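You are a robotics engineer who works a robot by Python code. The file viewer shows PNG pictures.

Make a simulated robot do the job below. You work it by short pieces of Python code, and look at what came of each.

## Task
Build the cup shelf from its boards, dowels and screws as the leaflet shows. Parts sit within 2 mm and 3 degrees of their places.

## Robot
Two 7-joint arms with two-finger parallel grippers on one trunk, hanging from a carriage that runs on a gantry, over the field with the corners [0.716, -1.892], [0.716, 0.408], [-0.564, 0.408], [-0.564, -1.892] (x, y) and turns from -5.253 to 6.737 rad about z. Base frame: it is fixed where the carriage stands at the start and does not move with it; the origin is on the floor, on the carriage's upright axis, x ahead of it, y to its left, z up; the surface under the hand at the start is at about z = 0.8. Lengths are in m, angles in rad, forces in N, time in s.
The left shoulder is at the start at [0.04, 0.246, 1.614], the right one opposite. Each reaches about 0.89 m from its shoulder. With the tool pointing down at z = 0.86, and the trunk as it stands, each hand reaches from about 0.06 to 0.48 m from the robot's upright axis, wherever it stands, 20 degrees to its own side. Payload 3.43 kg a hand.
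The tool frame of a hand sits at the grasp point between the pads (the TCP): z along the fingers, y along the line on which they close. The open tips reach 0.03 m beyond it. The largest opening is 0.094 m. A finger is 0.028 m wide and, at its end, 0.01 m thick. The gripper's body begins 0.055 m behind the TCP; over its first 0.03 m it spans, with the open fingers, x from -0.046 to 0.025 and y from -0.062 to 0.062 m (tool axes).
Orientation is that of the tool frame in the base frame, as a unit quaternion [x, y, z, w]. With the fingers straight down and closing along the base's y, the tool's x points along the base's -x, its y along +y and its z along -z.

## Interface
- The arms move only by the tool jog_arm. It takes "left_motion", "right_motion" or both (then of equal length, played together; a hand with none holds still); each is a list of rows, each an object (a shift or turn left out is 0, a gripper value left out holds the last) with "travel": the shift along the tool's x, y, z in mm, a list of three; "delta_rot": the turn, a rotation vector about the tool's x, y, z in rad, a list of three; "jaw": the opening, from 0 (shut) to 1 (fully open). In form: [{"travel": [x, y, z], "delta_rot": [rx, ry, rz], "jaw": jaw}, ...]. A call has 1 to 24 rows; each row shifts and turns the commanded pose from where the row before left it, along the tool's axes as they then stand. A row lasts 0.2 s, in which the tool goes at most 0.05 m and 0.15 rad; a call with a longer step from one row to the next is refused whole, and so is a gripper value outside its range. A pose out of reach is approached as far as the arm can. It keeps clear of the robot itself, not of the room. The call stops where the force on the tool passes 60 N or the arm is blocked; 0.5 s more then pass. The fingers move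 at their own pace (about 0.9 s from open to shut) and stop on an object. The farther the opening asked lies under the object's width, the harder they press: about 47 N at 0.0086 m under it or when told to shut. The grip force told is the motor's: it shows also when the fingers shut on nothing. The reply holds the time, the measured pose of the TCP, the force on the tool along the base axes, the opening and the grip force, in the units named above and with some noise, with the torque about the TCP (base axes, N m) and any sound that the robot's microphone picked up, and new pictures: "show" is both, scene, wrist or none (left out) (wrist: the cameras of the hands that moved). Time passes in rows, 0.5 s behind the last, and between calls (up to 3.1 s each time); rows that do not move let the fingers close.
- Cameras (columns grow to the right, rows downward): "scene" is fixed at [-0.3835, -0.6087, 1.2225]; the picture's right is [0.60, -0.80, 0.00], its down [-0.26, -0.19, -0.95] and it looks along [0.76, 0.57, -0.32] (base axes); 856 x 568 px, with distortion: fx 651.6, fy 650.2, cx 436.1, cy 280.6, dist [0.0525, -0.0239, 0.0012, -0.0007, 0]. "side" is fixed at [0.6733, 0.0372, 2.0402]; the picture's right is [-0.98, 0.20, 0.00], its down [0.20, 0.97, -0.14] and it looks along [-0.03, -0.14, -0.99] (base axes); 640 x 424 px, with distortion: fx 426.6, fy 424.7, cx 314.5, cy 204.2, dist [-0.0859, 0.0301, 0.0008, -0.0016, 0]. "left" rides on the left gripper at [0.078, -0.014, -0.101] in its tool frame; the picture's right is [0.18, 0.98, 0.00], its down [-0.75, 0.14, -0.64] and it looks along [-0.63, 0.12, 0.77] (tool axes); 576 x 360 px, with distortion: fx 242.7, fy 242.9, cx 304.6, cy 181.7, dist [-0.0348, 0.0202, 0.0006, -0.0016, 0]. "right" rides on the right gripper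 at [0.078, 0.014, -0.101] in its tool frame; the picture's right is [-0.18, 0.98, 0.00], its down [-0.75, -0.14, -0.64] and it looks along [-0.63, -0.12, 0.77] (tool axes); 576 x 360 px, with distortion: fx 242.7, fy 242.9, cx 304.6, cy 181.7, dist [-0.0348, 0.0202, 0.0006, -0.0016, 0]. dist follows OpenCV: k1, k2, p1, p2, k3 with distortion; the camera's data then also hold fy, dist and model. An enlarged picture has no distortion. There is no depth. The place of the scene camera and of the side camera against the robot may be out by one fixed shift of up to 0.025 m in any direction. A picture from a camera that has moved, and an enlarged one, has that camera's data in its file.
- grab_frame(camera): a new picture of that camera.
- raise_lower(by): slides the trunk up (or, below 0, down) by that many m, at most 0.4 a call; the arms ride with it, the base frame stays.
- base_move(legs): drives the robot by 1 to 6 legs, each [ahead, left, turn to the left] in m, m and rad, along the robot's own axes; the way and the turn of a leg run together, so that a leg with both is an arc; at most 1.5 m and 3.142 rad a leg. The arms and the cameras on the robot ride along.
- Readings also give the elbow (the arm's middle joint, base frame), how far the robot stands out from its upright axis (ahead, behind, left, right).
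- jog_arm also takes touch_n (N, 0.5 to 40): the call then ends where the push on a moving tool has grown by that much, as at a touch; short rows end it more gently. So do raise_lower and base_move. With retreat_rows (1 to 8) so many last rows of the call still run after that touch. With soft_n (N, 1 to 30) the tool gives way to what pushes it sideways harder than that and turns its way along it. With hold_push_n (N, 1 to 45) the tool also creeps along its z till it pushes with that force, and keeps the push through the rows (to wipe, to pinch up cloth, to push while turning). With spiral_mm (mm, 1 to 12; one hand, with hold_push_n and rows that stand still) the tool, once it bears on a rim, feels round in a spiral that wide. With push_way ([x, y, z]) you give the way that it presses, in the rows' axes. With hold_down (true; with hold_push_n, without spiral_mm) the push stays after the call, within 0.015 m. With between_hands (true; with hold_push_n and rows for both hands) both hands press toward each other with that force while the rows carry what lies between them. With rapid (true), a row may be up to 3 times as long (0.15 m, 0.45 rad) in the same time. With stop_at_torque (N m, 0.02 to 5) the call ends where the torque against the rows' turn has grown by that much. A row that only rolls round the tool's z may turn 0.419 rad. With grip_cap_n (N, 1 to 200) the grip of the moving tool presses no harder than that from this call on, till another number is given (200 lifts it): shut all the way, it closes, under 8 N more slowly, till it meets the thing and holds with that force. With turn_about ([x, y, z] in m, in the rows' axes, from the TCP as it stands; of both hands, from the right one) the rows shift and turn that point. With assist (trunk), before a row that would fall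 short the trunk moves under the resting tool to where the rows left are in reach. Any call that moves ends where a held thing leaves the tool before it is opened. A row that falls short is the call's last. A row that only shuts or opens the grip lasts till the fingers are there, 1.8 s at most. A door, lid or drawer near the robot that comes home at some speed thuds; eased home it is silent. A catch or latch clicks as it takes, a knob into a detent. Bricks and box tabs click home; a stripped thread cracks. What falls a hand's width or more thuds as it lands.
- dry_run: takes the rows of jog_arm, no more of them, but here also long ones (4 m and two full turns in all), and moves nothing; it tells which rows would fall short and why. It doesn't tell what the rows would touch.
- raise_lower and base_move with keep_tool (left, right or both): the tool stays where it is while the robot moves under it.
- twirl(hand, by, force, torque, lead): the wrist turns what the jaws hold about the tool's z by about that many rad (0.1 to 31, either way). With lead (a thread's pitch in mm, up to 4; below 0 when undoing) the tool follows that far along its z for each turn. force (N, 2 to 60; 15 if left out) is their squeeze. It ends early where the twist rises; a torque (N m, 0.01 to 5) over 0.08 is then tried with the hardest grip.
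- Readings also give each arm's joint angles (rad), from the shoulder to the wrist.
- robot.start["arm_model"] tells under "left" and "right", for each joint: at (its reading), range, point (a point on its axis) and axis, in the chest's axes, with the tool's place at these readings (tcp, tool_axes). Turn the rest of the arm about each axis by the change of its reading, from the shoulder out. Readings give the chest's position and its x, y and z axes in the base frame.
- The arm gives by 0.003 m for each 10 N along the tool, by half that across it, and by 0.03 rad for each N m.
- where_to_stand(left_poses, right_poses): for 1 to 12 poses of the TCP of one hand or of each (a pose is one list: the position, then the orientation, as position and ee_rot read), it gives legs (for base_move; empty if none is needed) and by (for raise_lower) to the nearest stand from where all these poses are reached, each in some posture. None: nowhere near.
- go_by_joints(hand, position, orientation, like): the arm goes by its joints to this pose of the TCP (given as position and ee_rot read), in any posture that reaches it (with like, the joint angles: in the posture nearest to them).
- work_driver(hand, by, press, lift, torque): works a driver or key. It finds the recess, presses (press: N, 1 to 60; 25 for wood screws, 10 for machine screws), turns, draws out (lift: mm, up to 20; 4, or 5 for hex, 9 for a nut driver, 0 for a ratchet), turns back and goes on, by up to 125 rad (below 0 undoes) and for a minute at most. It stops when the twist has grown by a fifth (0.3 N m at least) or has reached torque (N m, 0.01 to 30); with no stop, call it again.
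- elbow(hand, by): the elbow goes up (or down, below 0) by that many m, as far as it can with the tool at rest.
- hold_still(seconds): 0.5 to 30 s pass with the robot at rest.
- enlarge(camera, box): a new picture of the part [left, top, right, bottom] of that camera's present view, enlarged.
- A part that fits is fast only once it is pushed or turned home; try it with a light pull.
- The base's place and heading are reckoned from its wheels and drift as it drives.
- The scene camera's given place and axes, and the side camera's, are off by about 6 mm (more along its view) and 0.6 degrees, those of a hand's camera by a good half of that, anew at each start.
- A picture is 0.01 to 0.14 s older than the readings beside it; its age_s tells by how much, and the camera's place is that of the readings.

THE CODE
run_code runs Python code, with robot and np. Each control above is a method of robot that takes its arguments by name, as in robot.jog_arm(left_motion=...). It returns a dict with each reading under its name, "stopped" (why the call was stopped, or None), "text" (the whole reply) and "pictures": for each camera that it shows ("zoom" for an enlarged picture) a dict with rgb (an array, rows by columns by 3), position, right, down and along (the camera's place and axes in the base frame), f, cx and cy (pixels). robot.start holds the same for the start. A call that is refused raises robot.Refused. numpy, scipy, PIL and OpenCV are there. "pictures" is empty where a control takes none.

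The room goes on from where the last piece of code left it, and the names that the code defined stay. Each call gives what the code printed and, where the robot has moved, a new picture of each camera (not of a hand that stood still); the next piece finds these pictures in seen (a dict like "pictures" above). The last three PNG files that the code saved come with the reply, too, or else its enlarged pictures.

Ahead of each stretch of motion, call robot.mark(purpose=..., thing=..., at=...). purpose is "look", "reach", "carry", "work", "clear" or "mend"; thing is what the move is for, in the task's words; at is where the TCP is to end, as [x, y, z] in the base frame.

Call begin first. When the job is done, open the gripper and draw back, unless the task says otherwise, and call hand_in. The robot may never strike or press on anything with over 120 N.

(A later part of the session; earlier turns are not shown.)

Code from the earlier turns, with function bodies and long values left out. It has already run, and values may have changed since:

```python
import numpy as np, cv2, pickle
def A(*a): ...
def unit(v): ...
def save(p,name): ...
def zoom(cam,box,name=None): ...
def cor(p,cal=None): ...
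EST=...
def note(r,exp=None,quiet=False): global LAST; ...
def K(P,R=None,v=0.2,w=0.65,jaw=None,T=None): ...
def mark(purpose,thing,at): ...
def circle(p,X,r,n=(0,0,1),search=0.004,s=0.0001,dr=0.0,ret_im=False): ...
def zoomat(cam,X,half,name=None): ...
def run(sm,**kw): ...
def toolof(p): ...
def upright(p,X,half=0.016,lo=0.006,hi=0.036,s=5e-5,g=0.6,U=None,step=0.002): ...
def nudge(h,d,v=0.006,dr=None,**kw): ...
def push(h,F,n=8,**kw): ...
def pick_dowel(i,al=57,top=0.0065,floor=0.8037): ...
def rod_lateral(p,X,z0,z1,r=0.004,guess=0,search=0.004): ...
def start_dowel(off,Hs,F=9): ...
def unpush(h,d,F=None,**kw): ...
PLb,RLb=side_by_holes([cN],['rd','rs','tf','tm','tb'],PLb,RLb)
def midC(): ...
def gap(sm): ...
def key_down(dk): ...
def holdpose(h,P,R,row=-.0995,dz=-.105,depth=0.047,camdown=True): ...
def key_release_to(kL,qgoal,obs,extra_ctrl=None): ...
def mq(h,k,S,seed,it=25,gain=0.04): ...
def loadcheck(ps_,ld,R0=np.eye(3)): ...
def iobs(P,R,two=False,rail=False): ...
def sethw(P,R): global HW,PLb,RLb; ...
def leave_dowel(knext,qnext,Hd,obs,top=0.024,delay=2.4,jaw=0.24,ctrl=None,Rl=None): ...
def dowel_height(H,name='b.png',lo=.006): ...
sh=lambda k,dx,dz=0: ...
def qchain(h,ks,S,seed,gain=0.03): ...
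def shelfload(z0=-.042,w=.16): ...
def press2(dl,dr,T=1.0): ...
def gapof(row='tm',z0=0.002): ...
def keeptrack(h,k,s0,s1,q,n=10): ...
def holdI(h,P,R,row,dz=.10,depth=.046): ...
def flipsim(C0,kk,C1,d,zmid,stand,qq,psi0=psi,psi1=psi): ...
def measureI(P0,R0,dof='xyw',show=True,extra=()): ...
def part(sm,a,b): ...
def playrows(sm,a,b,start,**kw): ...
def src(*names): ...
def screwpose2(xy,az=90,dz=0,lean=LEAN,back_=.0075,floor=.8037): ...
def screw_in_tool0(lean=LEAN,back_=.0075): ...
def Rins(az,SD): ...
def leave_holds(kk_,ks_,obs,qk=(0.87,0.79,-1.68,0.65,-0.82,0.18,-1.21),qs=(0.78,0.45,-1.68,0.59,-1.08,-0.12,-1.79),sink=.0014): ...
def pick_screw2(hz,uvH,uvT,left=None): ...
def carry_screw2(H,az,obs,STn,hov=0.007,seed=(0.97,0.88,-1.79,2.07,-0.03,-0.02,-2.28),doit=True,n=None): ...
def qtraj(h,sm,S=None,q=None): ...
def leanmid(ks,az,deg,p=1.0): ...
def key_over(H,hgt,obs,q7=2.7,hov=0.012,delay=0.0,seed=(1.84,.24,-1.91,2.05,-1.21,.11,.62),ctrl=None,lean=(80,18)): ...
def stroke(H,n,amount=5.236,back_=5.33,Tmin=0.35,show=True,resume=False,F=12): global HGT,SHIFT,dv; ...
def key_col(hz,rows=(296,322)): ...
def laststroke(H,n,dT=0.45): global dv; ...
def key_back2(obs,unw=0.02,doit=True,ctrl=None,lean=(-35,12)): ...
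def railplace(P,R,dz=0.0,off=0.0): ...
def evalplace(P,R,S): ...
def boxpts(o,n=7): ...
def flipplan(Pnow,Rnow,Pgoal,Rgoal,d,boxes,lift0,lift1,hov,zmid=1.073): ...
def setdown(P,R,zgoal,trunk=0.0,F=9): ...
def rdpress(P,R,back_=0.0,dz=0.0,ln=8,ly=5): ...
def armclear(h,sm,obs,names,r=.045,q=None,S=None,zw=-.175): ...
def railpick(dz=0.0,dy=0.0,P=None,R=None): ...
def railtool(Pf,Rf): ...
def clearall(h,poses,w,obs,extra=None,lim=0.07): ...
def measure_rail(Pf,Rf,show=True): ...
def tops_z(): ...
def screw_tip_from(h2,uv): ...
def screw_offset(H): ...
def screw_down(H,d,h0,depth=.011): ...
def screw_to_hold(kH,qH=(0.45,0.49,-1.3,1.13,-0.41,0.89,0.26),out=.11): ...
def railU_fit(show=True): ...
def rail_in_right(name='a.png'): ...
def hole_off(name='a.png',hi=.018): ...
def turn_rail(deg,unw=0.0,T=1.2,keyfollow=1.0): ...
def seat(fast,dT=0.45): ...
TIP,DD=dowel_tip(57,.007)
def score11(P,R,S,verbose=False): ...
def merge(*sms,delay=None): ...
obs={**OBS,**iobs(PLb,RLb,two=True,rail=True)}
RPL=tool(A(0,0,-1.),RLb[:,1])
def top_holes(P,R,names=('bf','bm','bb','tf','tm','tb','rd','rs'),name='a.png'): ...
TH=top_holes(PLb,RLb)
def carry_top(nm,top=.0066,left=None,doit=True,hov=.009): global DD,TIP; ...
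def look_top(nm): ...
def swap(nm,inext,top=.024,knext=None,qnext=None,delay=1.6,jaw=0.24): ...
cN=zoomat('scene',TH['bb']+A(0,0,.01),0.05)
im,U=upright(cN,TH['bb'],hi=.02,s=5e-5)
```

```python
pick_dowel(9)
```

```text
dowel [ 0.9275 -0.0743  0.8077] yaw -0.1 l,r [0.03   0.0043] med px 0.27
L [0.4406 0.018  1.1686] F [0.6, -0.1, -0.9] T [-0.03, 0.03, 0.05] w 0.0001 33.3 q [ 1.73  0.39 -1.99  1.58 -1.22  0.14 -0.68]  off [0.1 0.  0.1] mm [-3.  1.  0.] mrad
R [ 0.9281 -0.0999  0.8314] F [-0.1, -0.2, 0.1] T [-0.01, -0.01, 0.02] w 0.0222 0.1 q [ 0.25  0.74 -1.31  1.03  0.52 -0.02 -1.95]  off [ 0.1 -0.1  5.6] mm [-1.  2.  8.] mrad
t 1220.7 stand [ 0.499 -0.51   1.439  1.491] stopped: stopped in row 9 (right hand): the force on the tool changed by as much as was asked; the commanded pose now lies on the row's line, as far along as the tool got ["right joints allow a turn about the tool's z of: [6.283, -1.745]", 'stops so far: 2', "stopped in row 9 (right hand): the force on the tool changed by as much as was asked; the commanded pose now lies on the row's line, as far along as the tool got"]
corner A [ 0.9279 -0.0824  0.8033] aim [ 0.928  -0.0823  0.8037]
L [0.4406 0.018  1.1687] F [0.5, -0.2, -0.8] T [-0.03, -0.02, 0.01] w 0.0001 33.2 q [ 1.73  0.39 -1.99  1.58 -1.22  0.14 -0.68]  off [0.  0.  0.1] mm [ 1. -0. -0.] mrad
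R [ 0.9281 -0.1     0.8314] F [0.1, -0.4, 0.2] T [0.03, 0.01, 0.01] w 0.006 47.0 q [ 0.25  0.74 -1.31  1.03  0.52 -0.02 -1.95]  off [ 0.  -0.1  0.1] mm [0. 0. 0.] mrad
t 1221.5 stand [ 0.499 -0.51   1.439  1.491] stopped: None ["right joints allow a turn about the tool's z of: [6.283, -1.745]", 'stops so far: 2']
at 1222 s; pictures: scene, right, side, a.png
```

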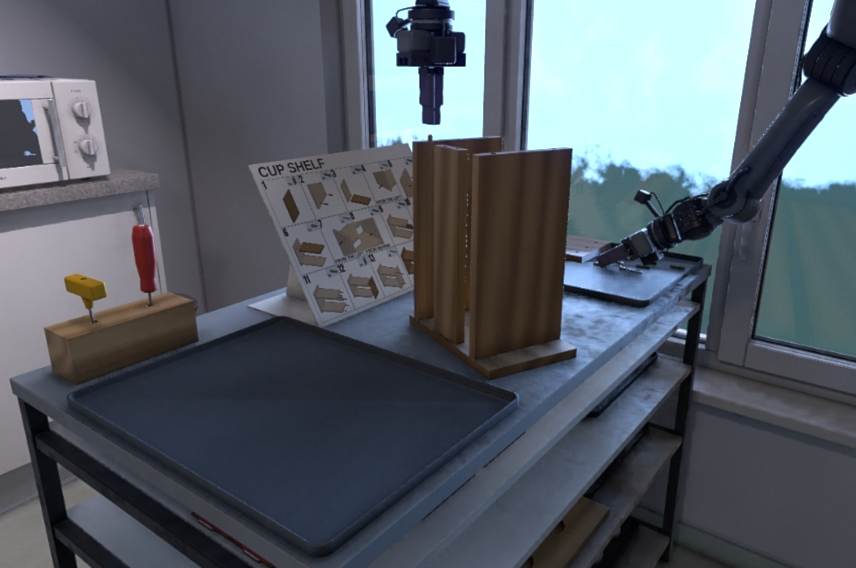

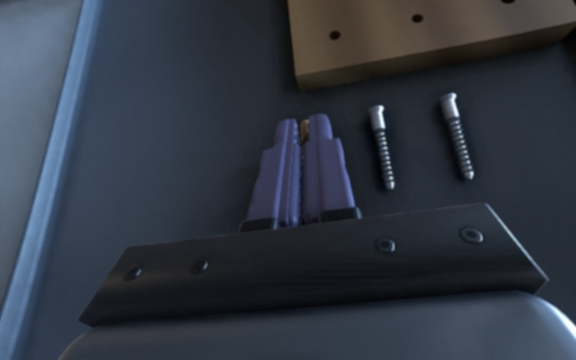

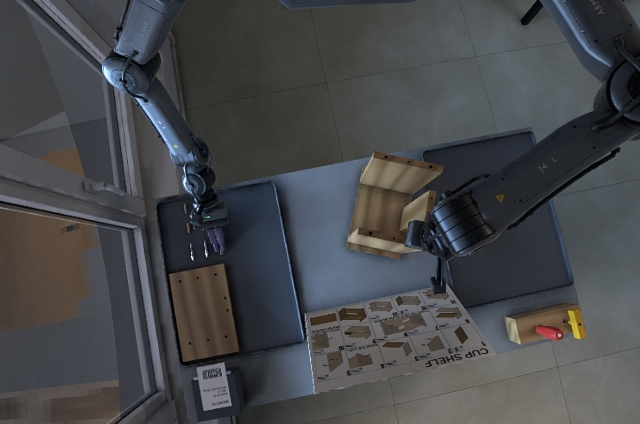

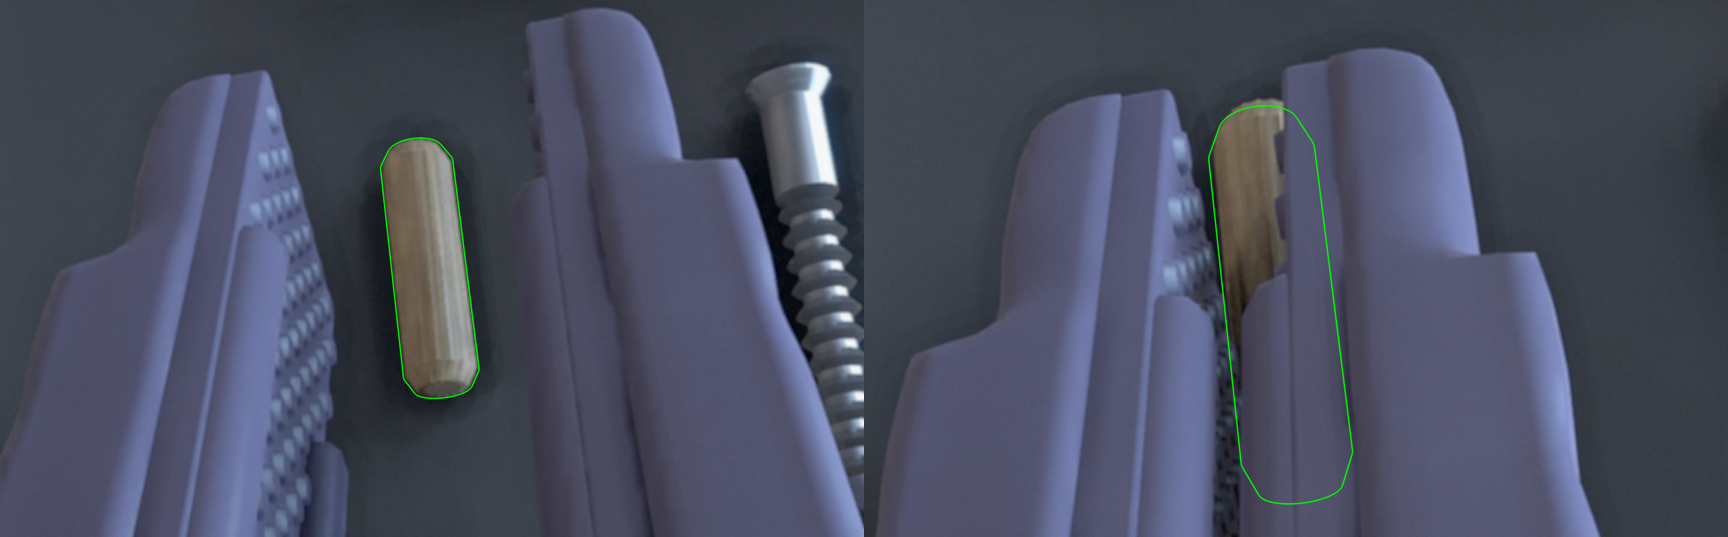

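```python
TH.update({k:v for k,v in top_holes(PLb,RLb,names=('bf','bm','tf','tm','tb','rs')).items()})
print()
kLW2=(TH['bb']+A(-.085,.0,.085),RPL)
sm=carry_top('bf',left=[K(kLW2,v=0.1)],doit=False)
```

```text
bf [ 1.2  -0.24]; bm [ 1.01 -0.32]; tf [1.64 0.5 ]; tm [1.4  0.29]; tb [ 1.21 -0.01]; rs [ 2.39 -0.48]; 
left 24 rows; margin 0.23 at 5 q end [ 1.85  0.61 -2.06  1.71 -1.22  0.18 -0.77] elbow z min 1.53
     [(0.0267, 'tips', 'shelfB', 0), (0.0437, 'tips', 'railI', 1), (0.0567, 'fingers', 'shelfB', 0), (0.0669, 'fingers', 'railI', 0)]
right 24 rows; margin 0.2 at 20 q end [ 0.99  0.48 -1.1   1.72 -1.23 -0.3   1.16] elbow z min 1.23
     [(0.0088, 'tips', 'table', 0), (0.0181, 'tips', 'shelfB', 23), (0.0252, 'fingers', 'table', 0), (0.0275, 'body', 'table', 0)]
hands apart (0.142, 23) {'shelfB': (0.021, 17)}
at 1222 s; pictures: a.png
```

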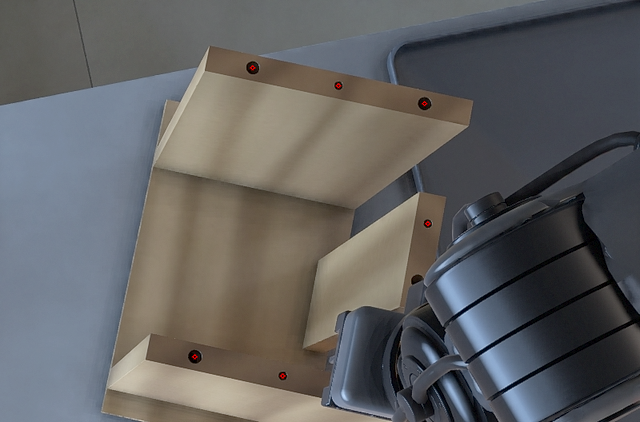

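```python
sm=carry_top('bf',doit=False)
g=gap(sm)
if g[0]>0.045:
    mark('carry','dowel',sm['right'][0][-1][0]-A(0,0,.015)); run(sm); off,Hs=look_top('bf')
```

```text
right 24 rows; margin 0.2 at 20 q end [ 0.99  0.48 -1.1   1.72 -1.23 -0.3   1.16] elbow z min 1.23
     [(0.0088, 'tips', 'table', 0), (0.0181, 'tips', 'shelfB', 23), (0.0252, 'fingers', 'table', 0), (0.0275, 'body', 'table', 0)]
hands apart (0.061, 23) {'shelfB': (0.021, 17)}
L [0.4406 0.018  1.1686] F [-0.1, -0.6, -0.9] T [0.0, 0.02, 0.01] w 0.0001 33.1 q [ 1.73  0.39 -1.99  1.58 -1.22  0.14 -0.68]  off [ 0.   0.  -0.1] mm [ 1. -0. -0.] mrad
R [ 0.5591 -0.0303  1.1644] F [0.0, 0.2, -1.2] T [0.01, -0.01, -0.01] w 0.006 46.7 q [ 1.    0.48 -1.12  1.72 -1.22 -0.29  1.16]  off [-0.4  1.8 -0. ] mm [-3. -1.  2.] mrad
t 1226.6 stand [ 0.499 -0.51   1.439  1.491] stopped: None ["right joints allow a turn about the tool's z of: [1.92, -4.712]", 'stops so far: 2']
scene lateral -0.98 width 8.45 v.U -0.7 tip-hole mm [-1.1549  0.4152  8.6598]
scene hole - side hole [0. 1. 0.]
at 1227 s; pictures: scene, right, side, a.png
```

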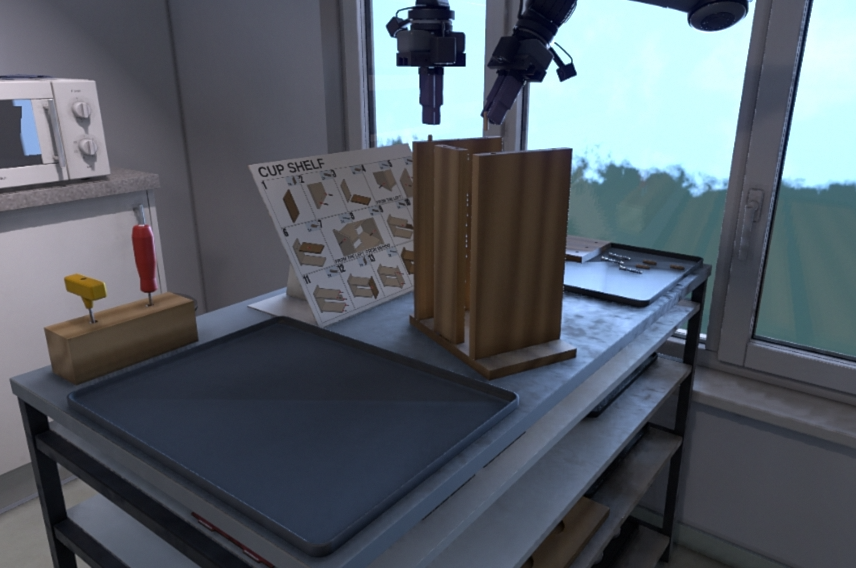

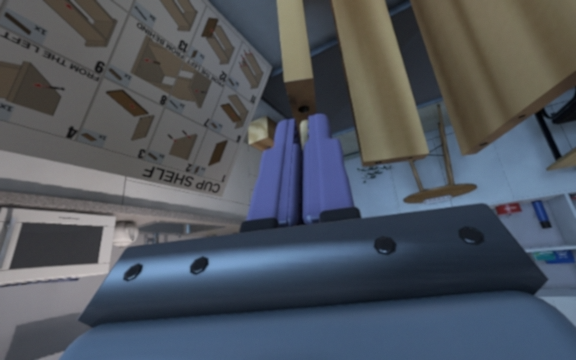

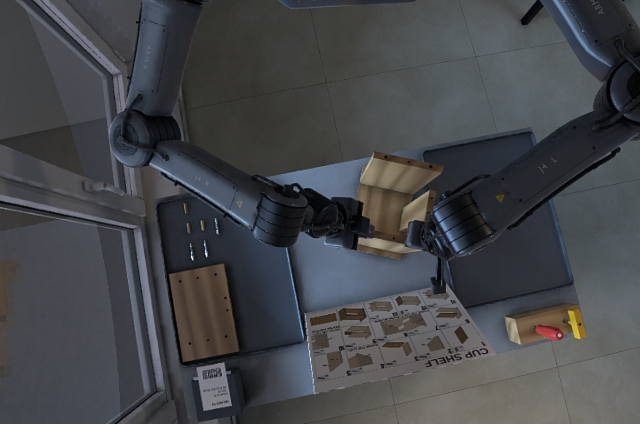

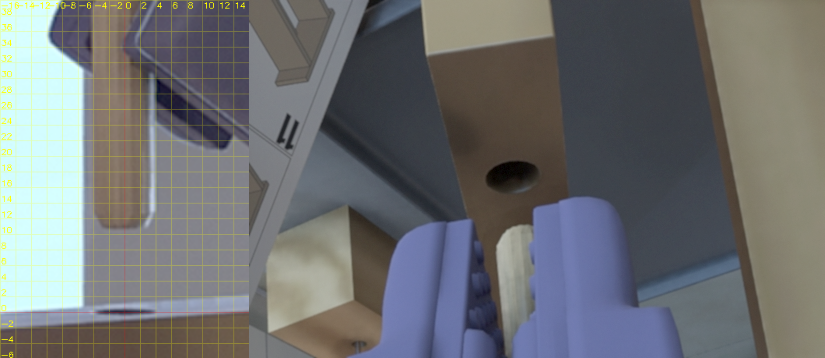

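```python
def dowel_offset(H0,zguess,lat=None):
    h3=zoom('right',[245,70,373,150]); P,R=toolof(h3); tip=P+R@TIP
    Hc=circle(h3,A(tip[0],tip[1],tip[2]-zguess),0.004,search=0.006); v=unit(Hc-cor(h3)['position'])
    cN=zoomat('scene',H0+A(0,0,.02),0.05); Hs=circle(cN,H0,0.004,search=0.003)
    lat0,U,w=rod_lateral(cN,Hs,zguess+.003,zguess+.008); lat=lat0 if lat is None else lat
    t=((tip-Hc)@U-lat)/(v@U); off=tip-(Hc+t*v); print('scene lateral',round(lat*1e3,2),'width',round(w*1e3,2),'v.U',round(v@U,2),'tip-hole mm',off*1e3)
    return off,Hs
off,Hs=dowel_offset(TH['bf'],.009,lat=-.0001); off[2]=.0105
start_dowel(off,Hs,F=12)
```

```text
scene lateral -0.1 width 8.45 v.U -0.7 tip-hole mm [-0.2237 -0.0253  9.3562]
L [0.4405 0.0181 1.1686] F [-0.1, 0.3, -0.3] T [-0.01, 0.0, 0.04] w 0.0001 33.2 q [ 1.73  0.39 -1.99  1.58 -1.22  0.14 -0.68]  off [-0.2  0.2 -0. ] mm [ 0. -0. -0.] mrad
R [ 0.5573 -0.0288  1.1466] F [-1.6, -3.6, 10.3] T [0.0, 0.11, 0.07] w 0.006 46.8 q [ 0.97  0.49 -1.13  1.7  -1.17 -0.3   1.12]  off [-2.   1.5  4.2] mm [ 5.  9. -5.] mrad
t 1229.8 stand [ 0.499 -0.509  1.439  1.491] stopped: None ["right joints allow a turn about the tool's z of: [1.92, -4.712]", 'stops so far: 2']
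depth by reading mm 7.3
at 1230 s; pictures: scene, right, side, a.png
```

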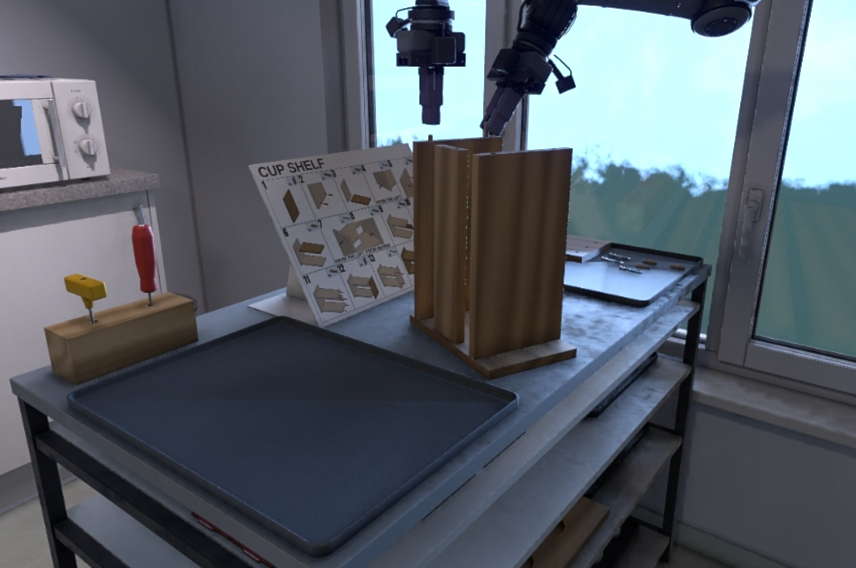

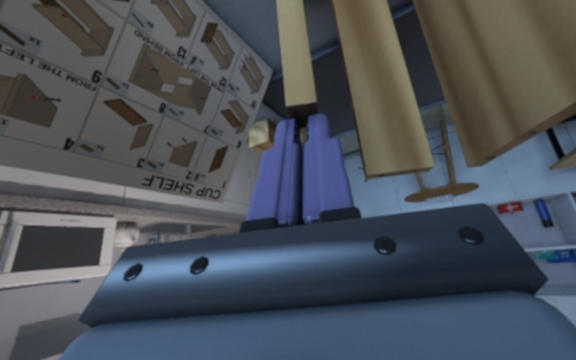

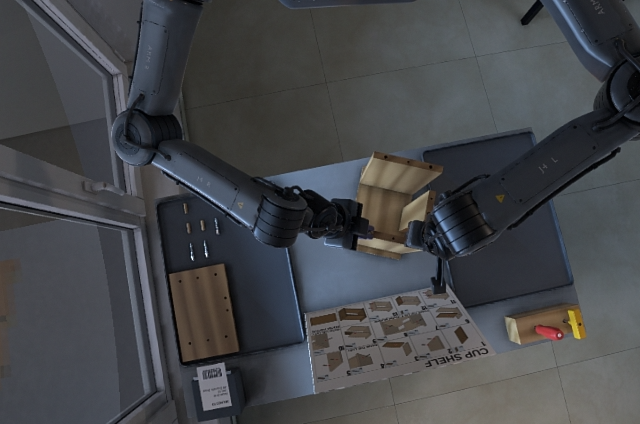

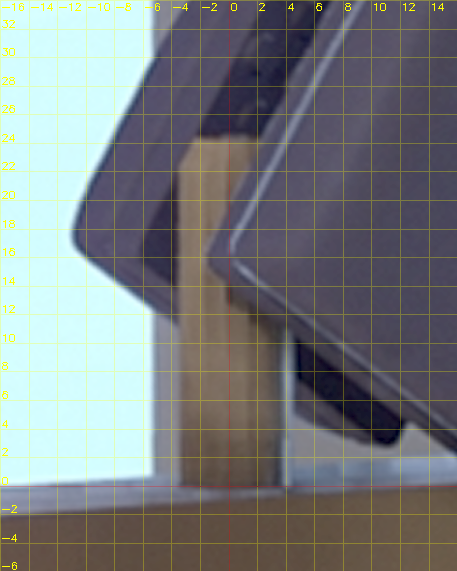

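```python
sm,kp=swap('bf',5)
mark('reach','dowel',kp[0]); r=run(sm)
cN=zoomat('scene',TH['bf']+A(0,0,.02),0.05); im,U=upright(cN,TH['bf'],hi=.04,s=8e-5); save(im,'a.png')
```

```text
left 28 rows; margin 0.22 at 12 q end [ 1.73  0.17 -1.96  1.54 -1.22  0.16 -0.48] elbow z min 1.53
     [(0.025, 'tips', 'shelfB', 0), (0.0449, 'tips', 'railI', 0), (0.055, 'fingers', 'shelfB', 0), (0.0664, 'fingers', 'railI', 0)]
right 28 rows; margin 0.24 at 5 q end [ 0.12  0.93 -1.34  1.21  0.66 -0.02 -1.92] elbow z min 1.27
     [(0.0029, 'tips', 'shelfB', 0), (0.0261, 'fingers', 'shelfB', 0), (0.0262, 'tips', 'table', 27), (0.0294, 'body', 'rimS', 27)]
hands apart (0.06, 0) {'table': (0.04, 19), 'rimS': (0.043, 19), 'shelfB': (0.038, 0)}
L [ 0.5375 -0.022   1.1724] F [0.2, -0.1, -0.1] T [0.02, 0.0, 0.03] w 0.0001 33.7 q [ 1.74  0.16 -1.98  1.54 -1.2   0.18 -0.47]  off [ 1.5 -0.1 -0.2] mm [3. 2. 2.] mrad
R [ 0.9756 -0.1823  0.8545] F [0.5, 0.6, 0.4] T [0.0, 0.04, 0.0] w 0.0218 0.1 q [ 0.13  0.94 -1.36  1.21  0.66 -0.02 -1.9 ]  off [ 5.6 -1.5  0.7] mm [-1. -6. -1.] mrad
t 1236.9 stand [ 0.5   -0.508  1.439  1.491] stopped: None ["left joints allow a turn about the tool's z of: [2.793, -3.491]", "right joints allow a turn about the tool's z of: [6.283, -1.571]", 'stops so far: 2']
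at 1237 s; pictures: scene, right, left, side, a.png
```

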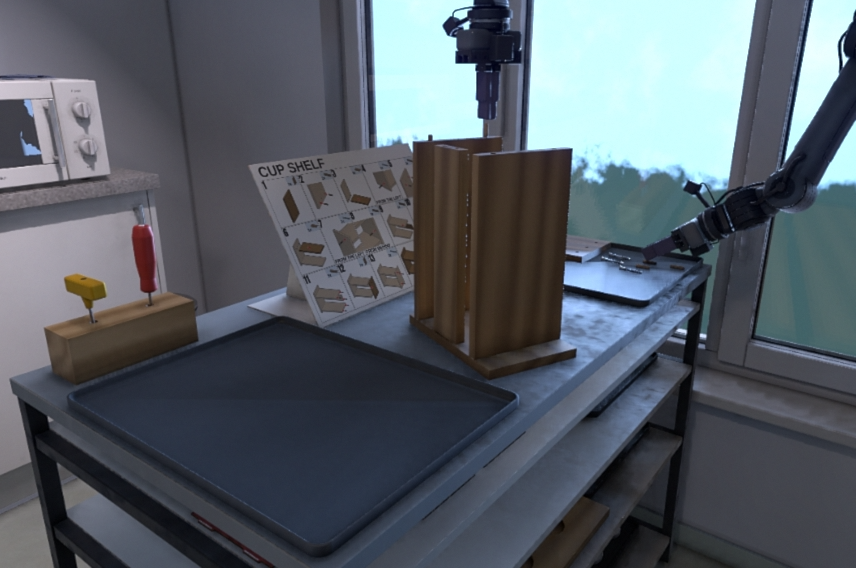

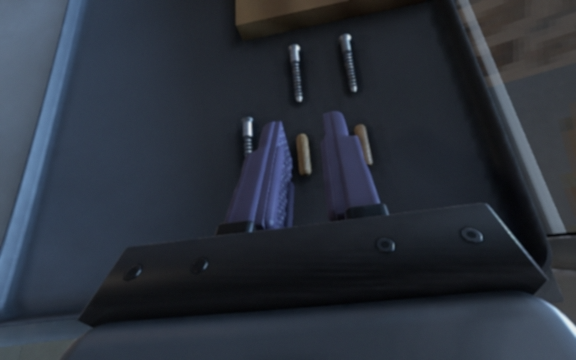

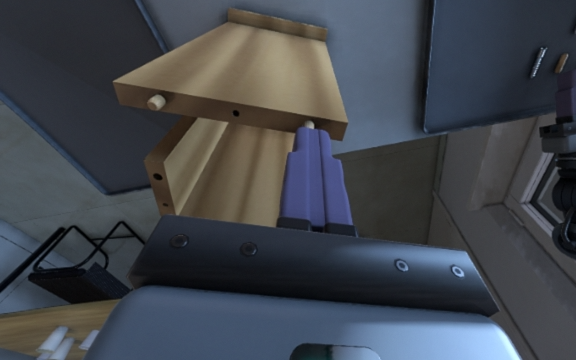

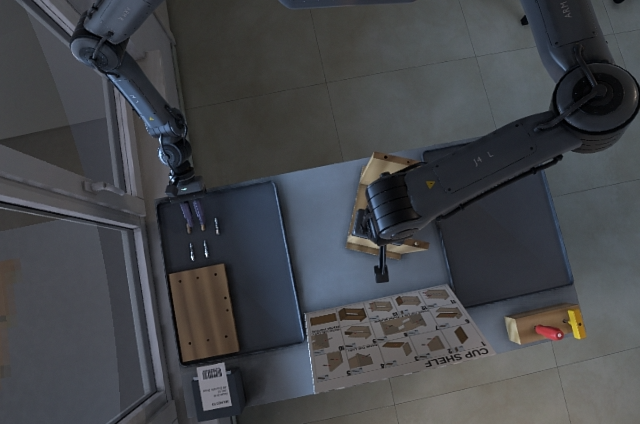

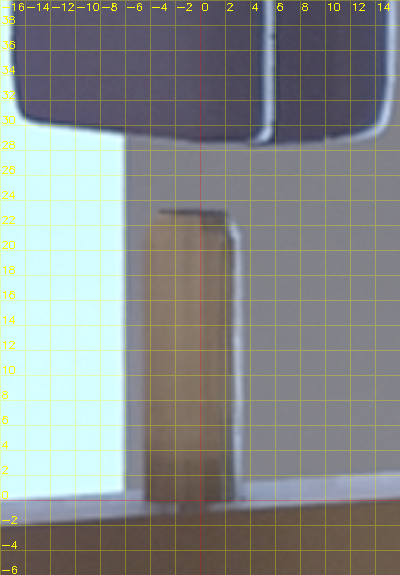

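```python
def press_dowel(nm,lat=(-3.5,0),n=10):
    w=[0,0,.15,.25,.2,.15,.1,.07,.05,.03]+[0]*(n-10)
    rows=[{'travel':[lat[0]*a,lat[1]*a,0]} for a in w]
    mark('work','dowel',EST['left'][0]-A(0,0,.019)); r=note(robot.jog_arm(left_motion=rows,hold_push_n=45))
    print('tip above top mm',round((EST['left'][0][2]-.03-1.1135)*1e3,1),'F in board frame',RLb.T@np.array(r['left_wrist_force']))
    cN=zoomat('scene',TH[nm]+A(0,0,.01),0.05); im,U=upright(cN,TH[nm],hi=.02,s=5e-5); save(im,'a.png')
press_dowel('bf')
```

```text
L [ 0.5385 -0.0204  1.1528] F [-3.2, -2.5, 40.9] T [-0.08, 0.13, -0.09] w 0.0001 33.5 q [ 1.7   0.16 -2.    1.53 -1.17  0.14 -0.48] 
R [ 0.9747 -0.1806  0.8546] F [-0.1, 0.3, -0.2] T [0.0, -0.04, -0.02] w 0.0218 0.1 q [ 0.13  0.94 -1.36  1.21  0.66 -0.02 -1.9 ] 
t 1239.3 stand [ 0.5   -0.509  1.439  1.491] stopped: None ["left joints allow a turn about the tool's z of: [2.793, -3.491]", 'stops so far: 2']
tip above top mm 9.3 F in board frame [-1.9214 -3.5775 40.9   ]
at 1239 s; pictures: scene, left, side, a.png
```

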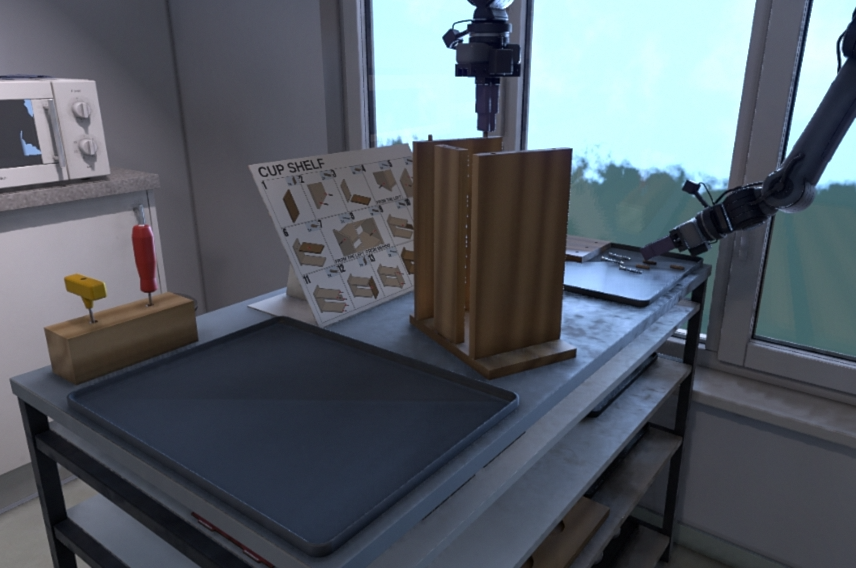

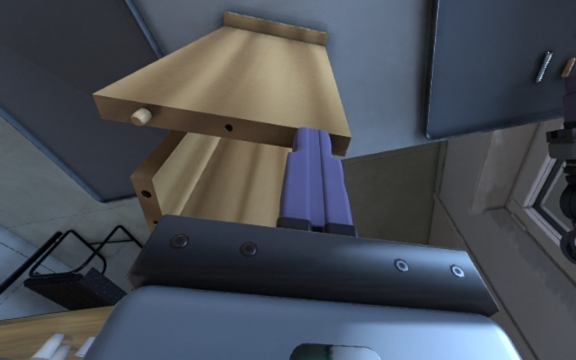

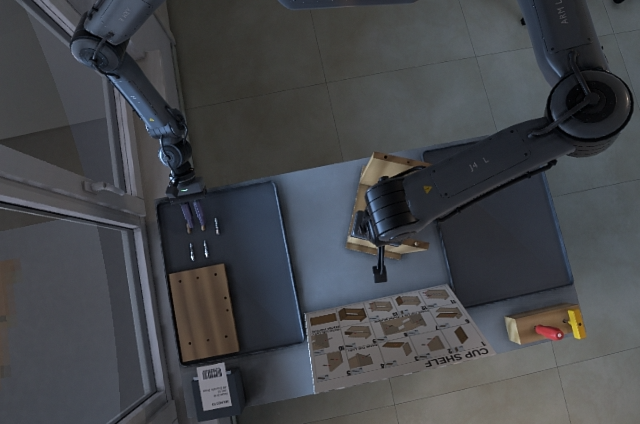

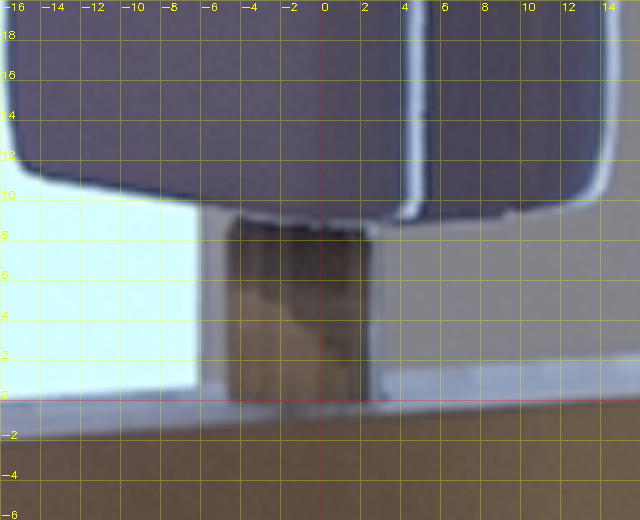

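```python
mark('clear','dowel',EST['left'][0]+A(0,0,.025)); r=unpush('left',A(0,0,.025))
cN=zoomat('scene',TH['bf']+A(0,0,.01),0.05); im,U=upright(cN,TH['bf'],hi=.02,s=5e-5); save(im,'b.png')
pick_dowel(5)
```

```text
L [ 0.5361 -0.0239  1.1751] F [0.2, -0.9, -0.9] T [0.02, 0.01, -0.03] w 0.0001 33.2 q [ 1.74  0.17 -1.97  1.56 -1.21  0.17 -0.47]  off [-2.4 -3.5 -2.7] mm [-4.  7.  3.] mrad
R [ 0.9748 -0.1827  0.8564] F [-0.3, -0.2, 0.3] T [0.02, 0.01, 0.05] w 0.0218 0.0 q [ 0.13  0.94 -1.36  1.21  0.66 -0.02 -1.9 ]  off [ 0.1 -2.1  1.8] mm [-2.  1.  2.] mrad
t 1241.1 stand [ 0.499 -0.509  1.439  1.49 ] stopped: None ["left joints allow a turn about the tool's z of: [2.793, -3.491]", 'stops so far: 2']
dowel [ 0.9692 -0.1551  0.8077] yaw 0.3 l,r [0.0298 0.0043] med px 0.27
L [ 0.5361 -0.0239  1.175 ] F [-0.7, 0.2, -0.5] T [0.0, 0.02, 0.02] w 0.0001 34.2 q [ 1.74  0.17 -1.97  1.56 -1.21  0.17 -0.47]  off [ 0.   0.  -0.3] mm [0. 0. 0.] mrad
R [ 0.9684 -0.1791  0.8327] F [0.5, -0.5, 0.1] T [0.03, 0.0, 0.02] w 0.0218 0.1 q [ 0.13  0.86 -1.36  1.1   0.66  0.01 -1.89]  off [-0.8  0.8  6.9] mm [-5. -4. -5.] mrad
t 1243.3 stand [ 0.499 -0.509  1.439  1.49 ] stopped: stopped in row 7 (right hand): the force on the tool changed by as much as was asked; the commanded pose now lies on the row's line, as far along as the tool got ["right joints allow a turn about the tool's z of: [6.283, -1.571]", 'stops so far: 2', "stopped in row 7 (right hand): the force on the tool changed by as much as was asked; the commanded pose now lies on the row's line, as far along as the tool got"]
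corner A [ 0.9687 -0.1617  0.8045] aim [ 0.9693 -0.1623  0.8037]
L [ 0.5361 -0.0239  1.1749] F [-0.1, -0.6, -0.4] T [0.0, 0.01, -0.01] w 0.0001 33.5 q [ 1.74  0.17 -1.97  1.56 -1.21  0.17 -0.47]  off [ 0.   0.  -0.1] mm [ 3. -1. -0.] mrad
R [ 0.9684 -0.1792  0.8327] F [-0.8, 0.7, -0.1] T [0.02, 0.01, -0.01] w 0.0059 46.9 q [ 0.13  0.86 -1.36  1.1   0.66  0.01 -1.89]  off [ 0.1 -0.1  0. ] mm [-1.  1.  2.] mrad
t 1244.0 stand [ 0.499 -0.509  1.439  1.49 ] stopped: None ["right joints allow a turn about the tool's z of: [6.283, -1.571]", 'stops so far: 2']
at 1244 s; pictures: scene, right, left, side, b.png, a.png
```

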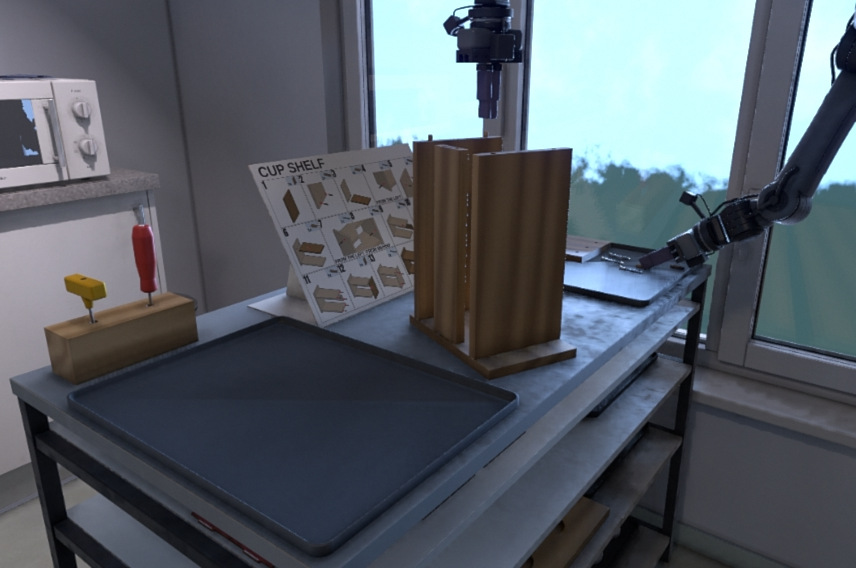

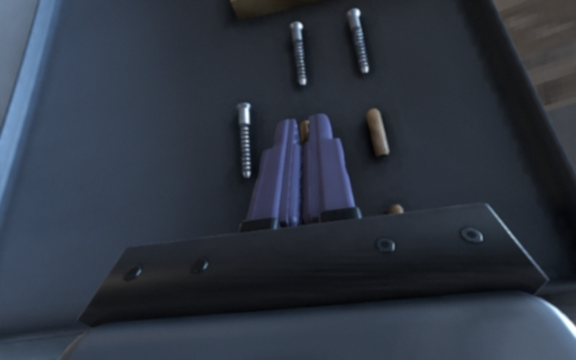

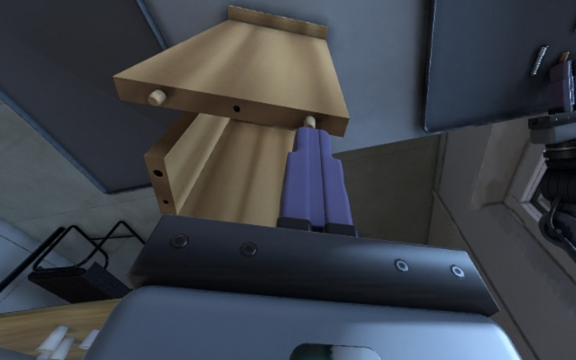

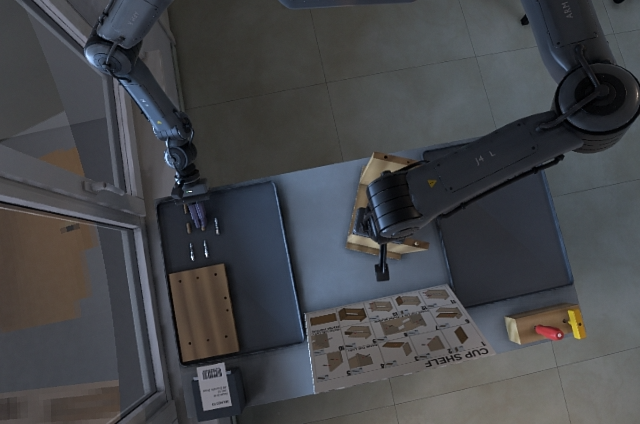

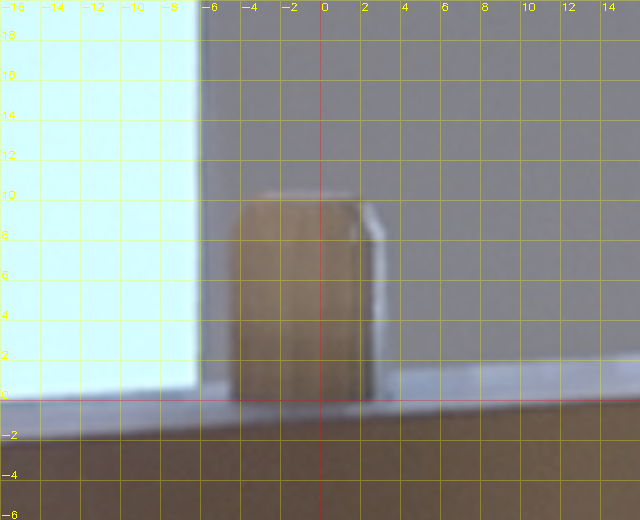

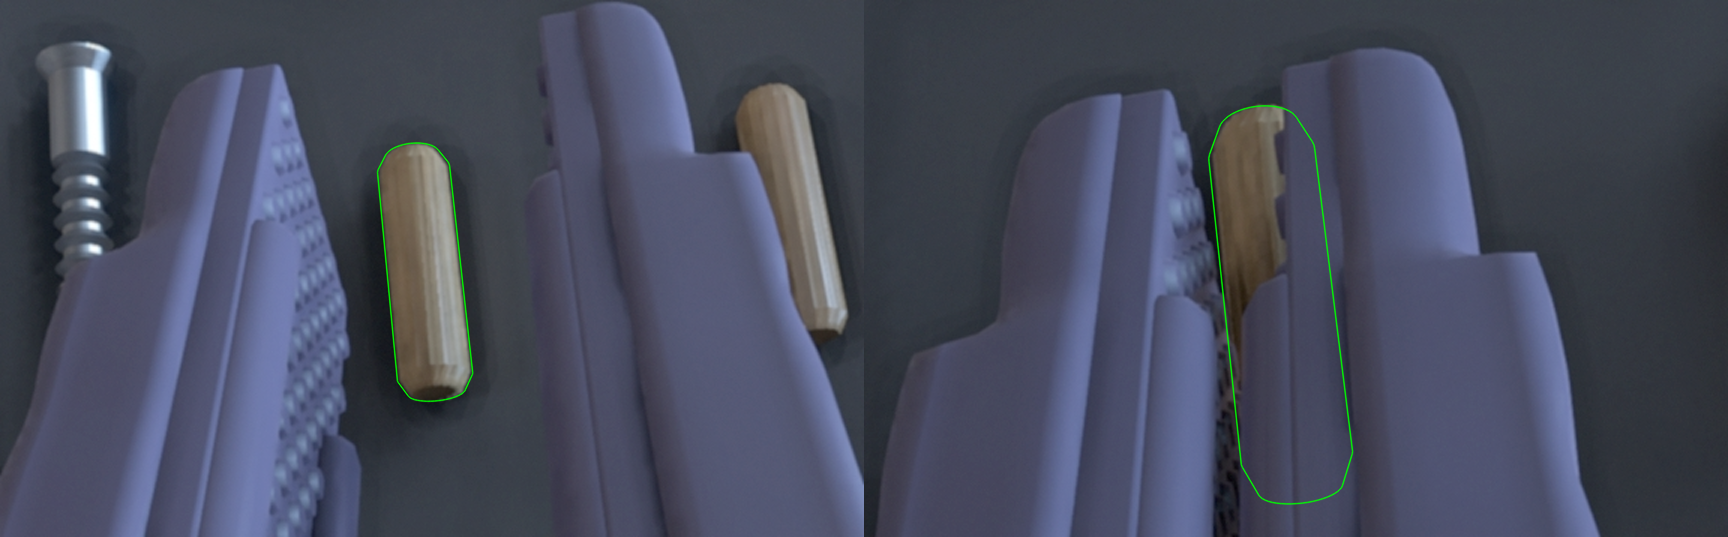

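```python
def dobs(nm,h=.0105): obs['dw'+nm]=(TH[nm]+A(0,0,h/2),RLb,A(.004,.004,h/2))
dobs('bb'); dobs('bf')
kW=(TH['rd']+A(-.095,.04,.075),RPL)
sm=carry_top('rd',top=.0074,left=[K(kW,v=0.14)],doit=False)
g=gap(sm)
if g[0]>0.04:
    mark('carry','dowel',sm['right'][0][-1][0]-A(0,0,.015)); run(sm); off,Hs=look_top('rd')
```

```text
left 26 rows; margin 0.26 at 0 q end [ 1.87  0.75 -2.11  1.82 -1.2   0.13 -0.82] elbow z min 1.54
     [(0.0212, 'tips', 'dwbf', 0), (0.031, 'tips', 'dwbb', 4), (0.0316, 'tips', 'shelfB', 0), (0.0379, 'tips', 'railI', 4)]
right 26 rows; margin 0.22 at 22 q end [ 1.02  0.16 -1.19  1.59 -1.21 -0.47  1.29] elbow z min 1.25
     [(0.0098, 'tips', 'table', 0), (0.0134, 'body', 'rimS', 0), (0.021, 'tips', 'railI', 25), (0.0263, 'fingers', 'table', 0)]
hands apart (0.06, 25) {'shelfB': (0.052, 14), 'railI': (0.02, 19), 'dwbb': (0.056, 19), 'dwbf': (0.049, 15)}
L [0.3045 0.     1.1877] F [0.3, 0.6, 0.2] T [-0.02, -0.01, -0.01] w 0.0001 33.5 q [ 1.85  0.76 -2.09  1.82 -1.21  0.12 -0.82]  off [-0.2 -0.5 -1.5] mm [2. 4. 2.] mrad
R [ 0.4218 -0.052   1.1637] F [0.0, 0.2, -0.8] T [-0.03, 0.02, 0.0] w 0.0059 47.0 q [ 1.01  0.16 -1.19  1.6  -1.21 -0.48  1.29]  off [ 0.6 -3.1  0.1] mm [1. 0. 5.] mrad
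t 1250.1 stand [ 0.5   -0.509  1.439  1.49 ] stopped: None ["left joints allow a turn about the tool's z of: [2.269, -3.84]", "right joints allow a turn about the tool's z of: [1.745, -5.061]", 'stops so far: 2']
scene lateral 3.48 width 7.85 v.U -0.75 tip-hole mm [-1.1302 -5.1453  9.5003]
scene hole - side hole [1.2 1.8 0. ]
at 1250 s; pictures: scene, right, left, side, a.png
```

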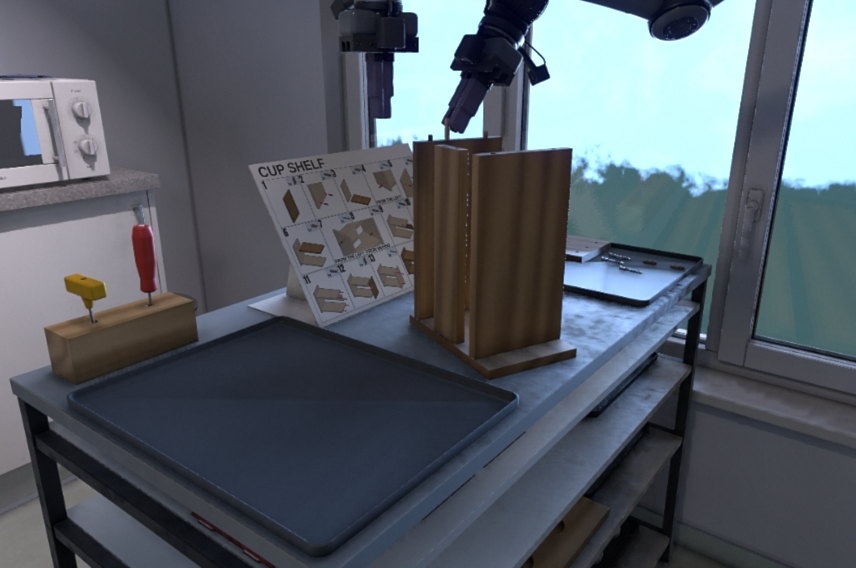

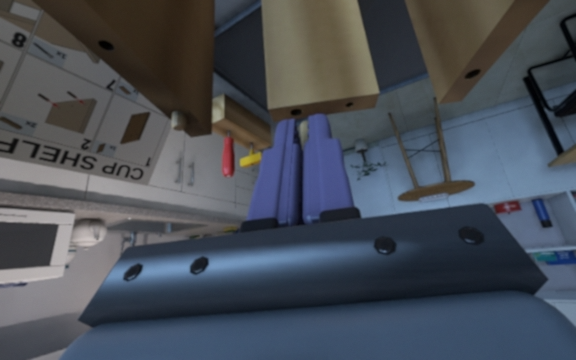

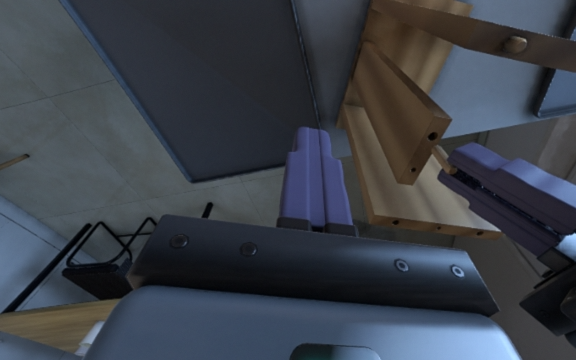

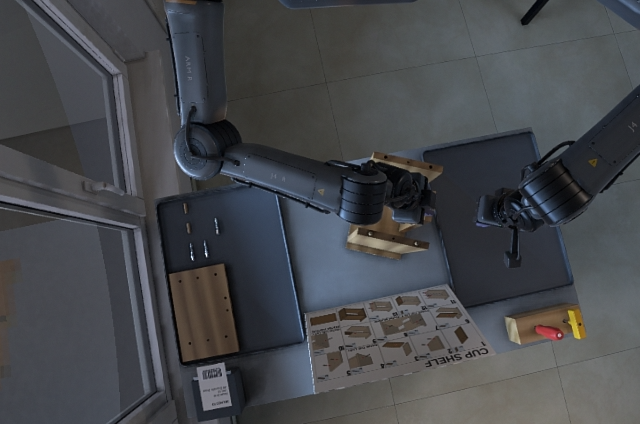

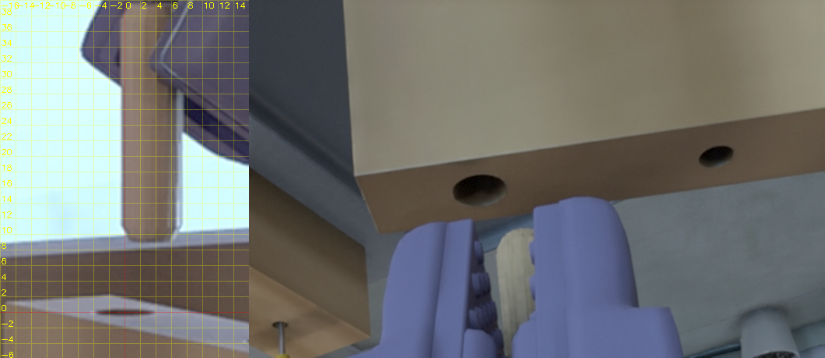

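```python
mark('carry','dowel',EST['right'][0]-off-A(0,0,.006))
r=nudge('right',A(-off[0],-off[1],-(off[2]-.005)),v=0.02)
off,Hs=dowel_offset(TH['rd'],.005)
cN=zoomat('scene',Hs+A(0,0,.02),0.05); im,U=upright(cN,Hs,hi=.034,s=7e-5); save(im,'a.png')
```

```text
L [ 0.3044 -0.      1.1874] F [-0.4, -0.6, -0.7] T [0.0, 0.02, 0.01] w 0.0001 33.2 q [ 1.85  0.76 -2.09  1.82 -1.21  0.12 -0.82]  off [-0.1 -0.1 -0.7] mm [4. 1. 1.] mrad
R [ 0.4227 -0.0473  1.1589] F [0.2, 0.7, 0.6] T [-0.02, 0.01, -0.02] w 0.0059 46.6 q [ 1.01  0.16 -1.19  1.58 -1.2  -0.47  1.27]  off [-0.4 -0.8 -0.5] mm [-1.  0.  2.] mrad
t 1250.8 stand [ 0.5   -0.509  1.439  1.49 ] stopped: None ["right joints allow a turn about the tool's z of: [1.92, -5.061]", 'stops so far: 2']
scene lateral 0.5 width 7.5 v.U -0.74 tip-hole mm [-0.0963 -0.6916  5.2852]
at 1251 s; pictures: scene, right, side, a.png
```

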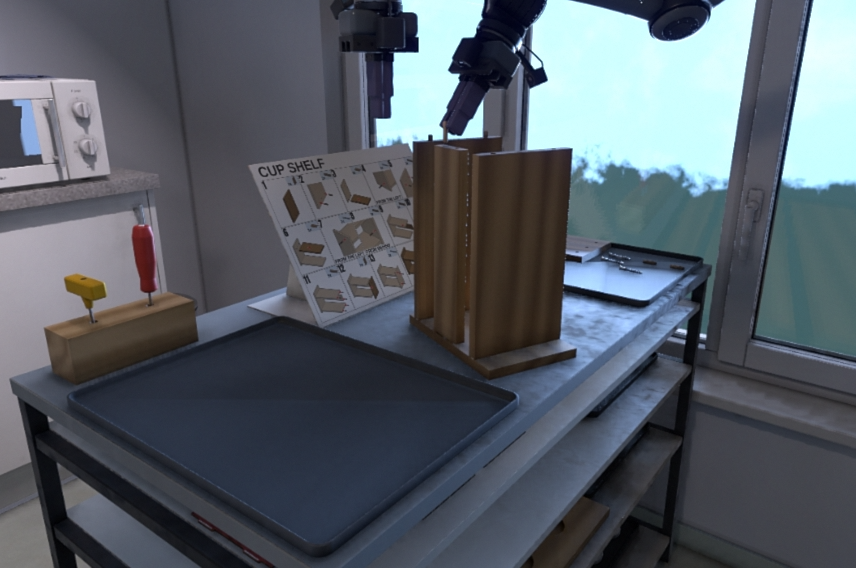

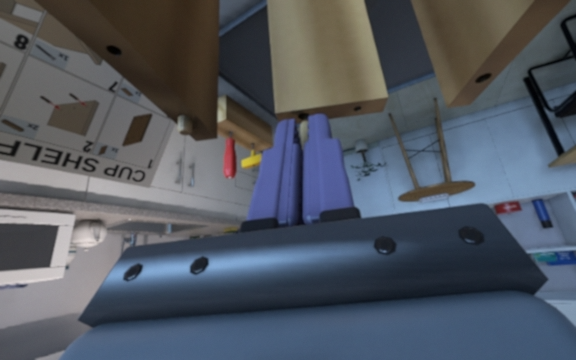

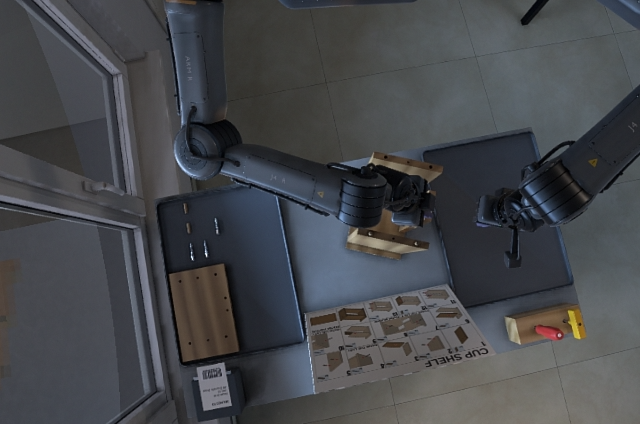

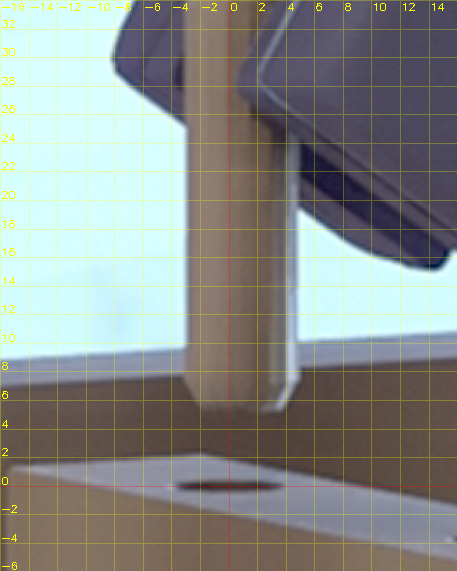

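```python
off,Hs=dowel_offset(TH['rd'],.005,lat=.0008)
start_dowel(off,Hs,F=12)
```

```text
scene lateral 0.8 width 7.5 v.U -0.74 tip-hole mm [ 0.2115 -0.8376  5.5026]
L [ 0.3045 -0.0001  1.1871] F [-0.5, -0.3, 0.5] T [-0.01, 0.01, 0.0] w 0.0001 33.4 q [ 1.85  0.76 -2.09  1.82 -1.21  0.12 -0.82]  off [ 0.1 -0.2 -0.6] mm [2. 1. 0.] mrad
R [ 0.4227 -0.0462  1.1465] F [0.6, -2.6, 8.2] T [0.01, 0.21, 0.12] w 0.0059 47.1 q [ 0.99  0.17 -1.2   1.56 -1.16 -0.47  1.22]  off [0.2 0.2 4.6] mm [ 2. 10.  5.] mrad
t 1253.6 stand [ 0.5   -0.509  1.439  1.49 ] stopped: None ["right joints allow a turn about the tool's z of: [1.92, -5.061]", 'stops so far: 2']
depth by reading mm 6.9
at 1254 s; pictures: scene, right, side, a.png
```

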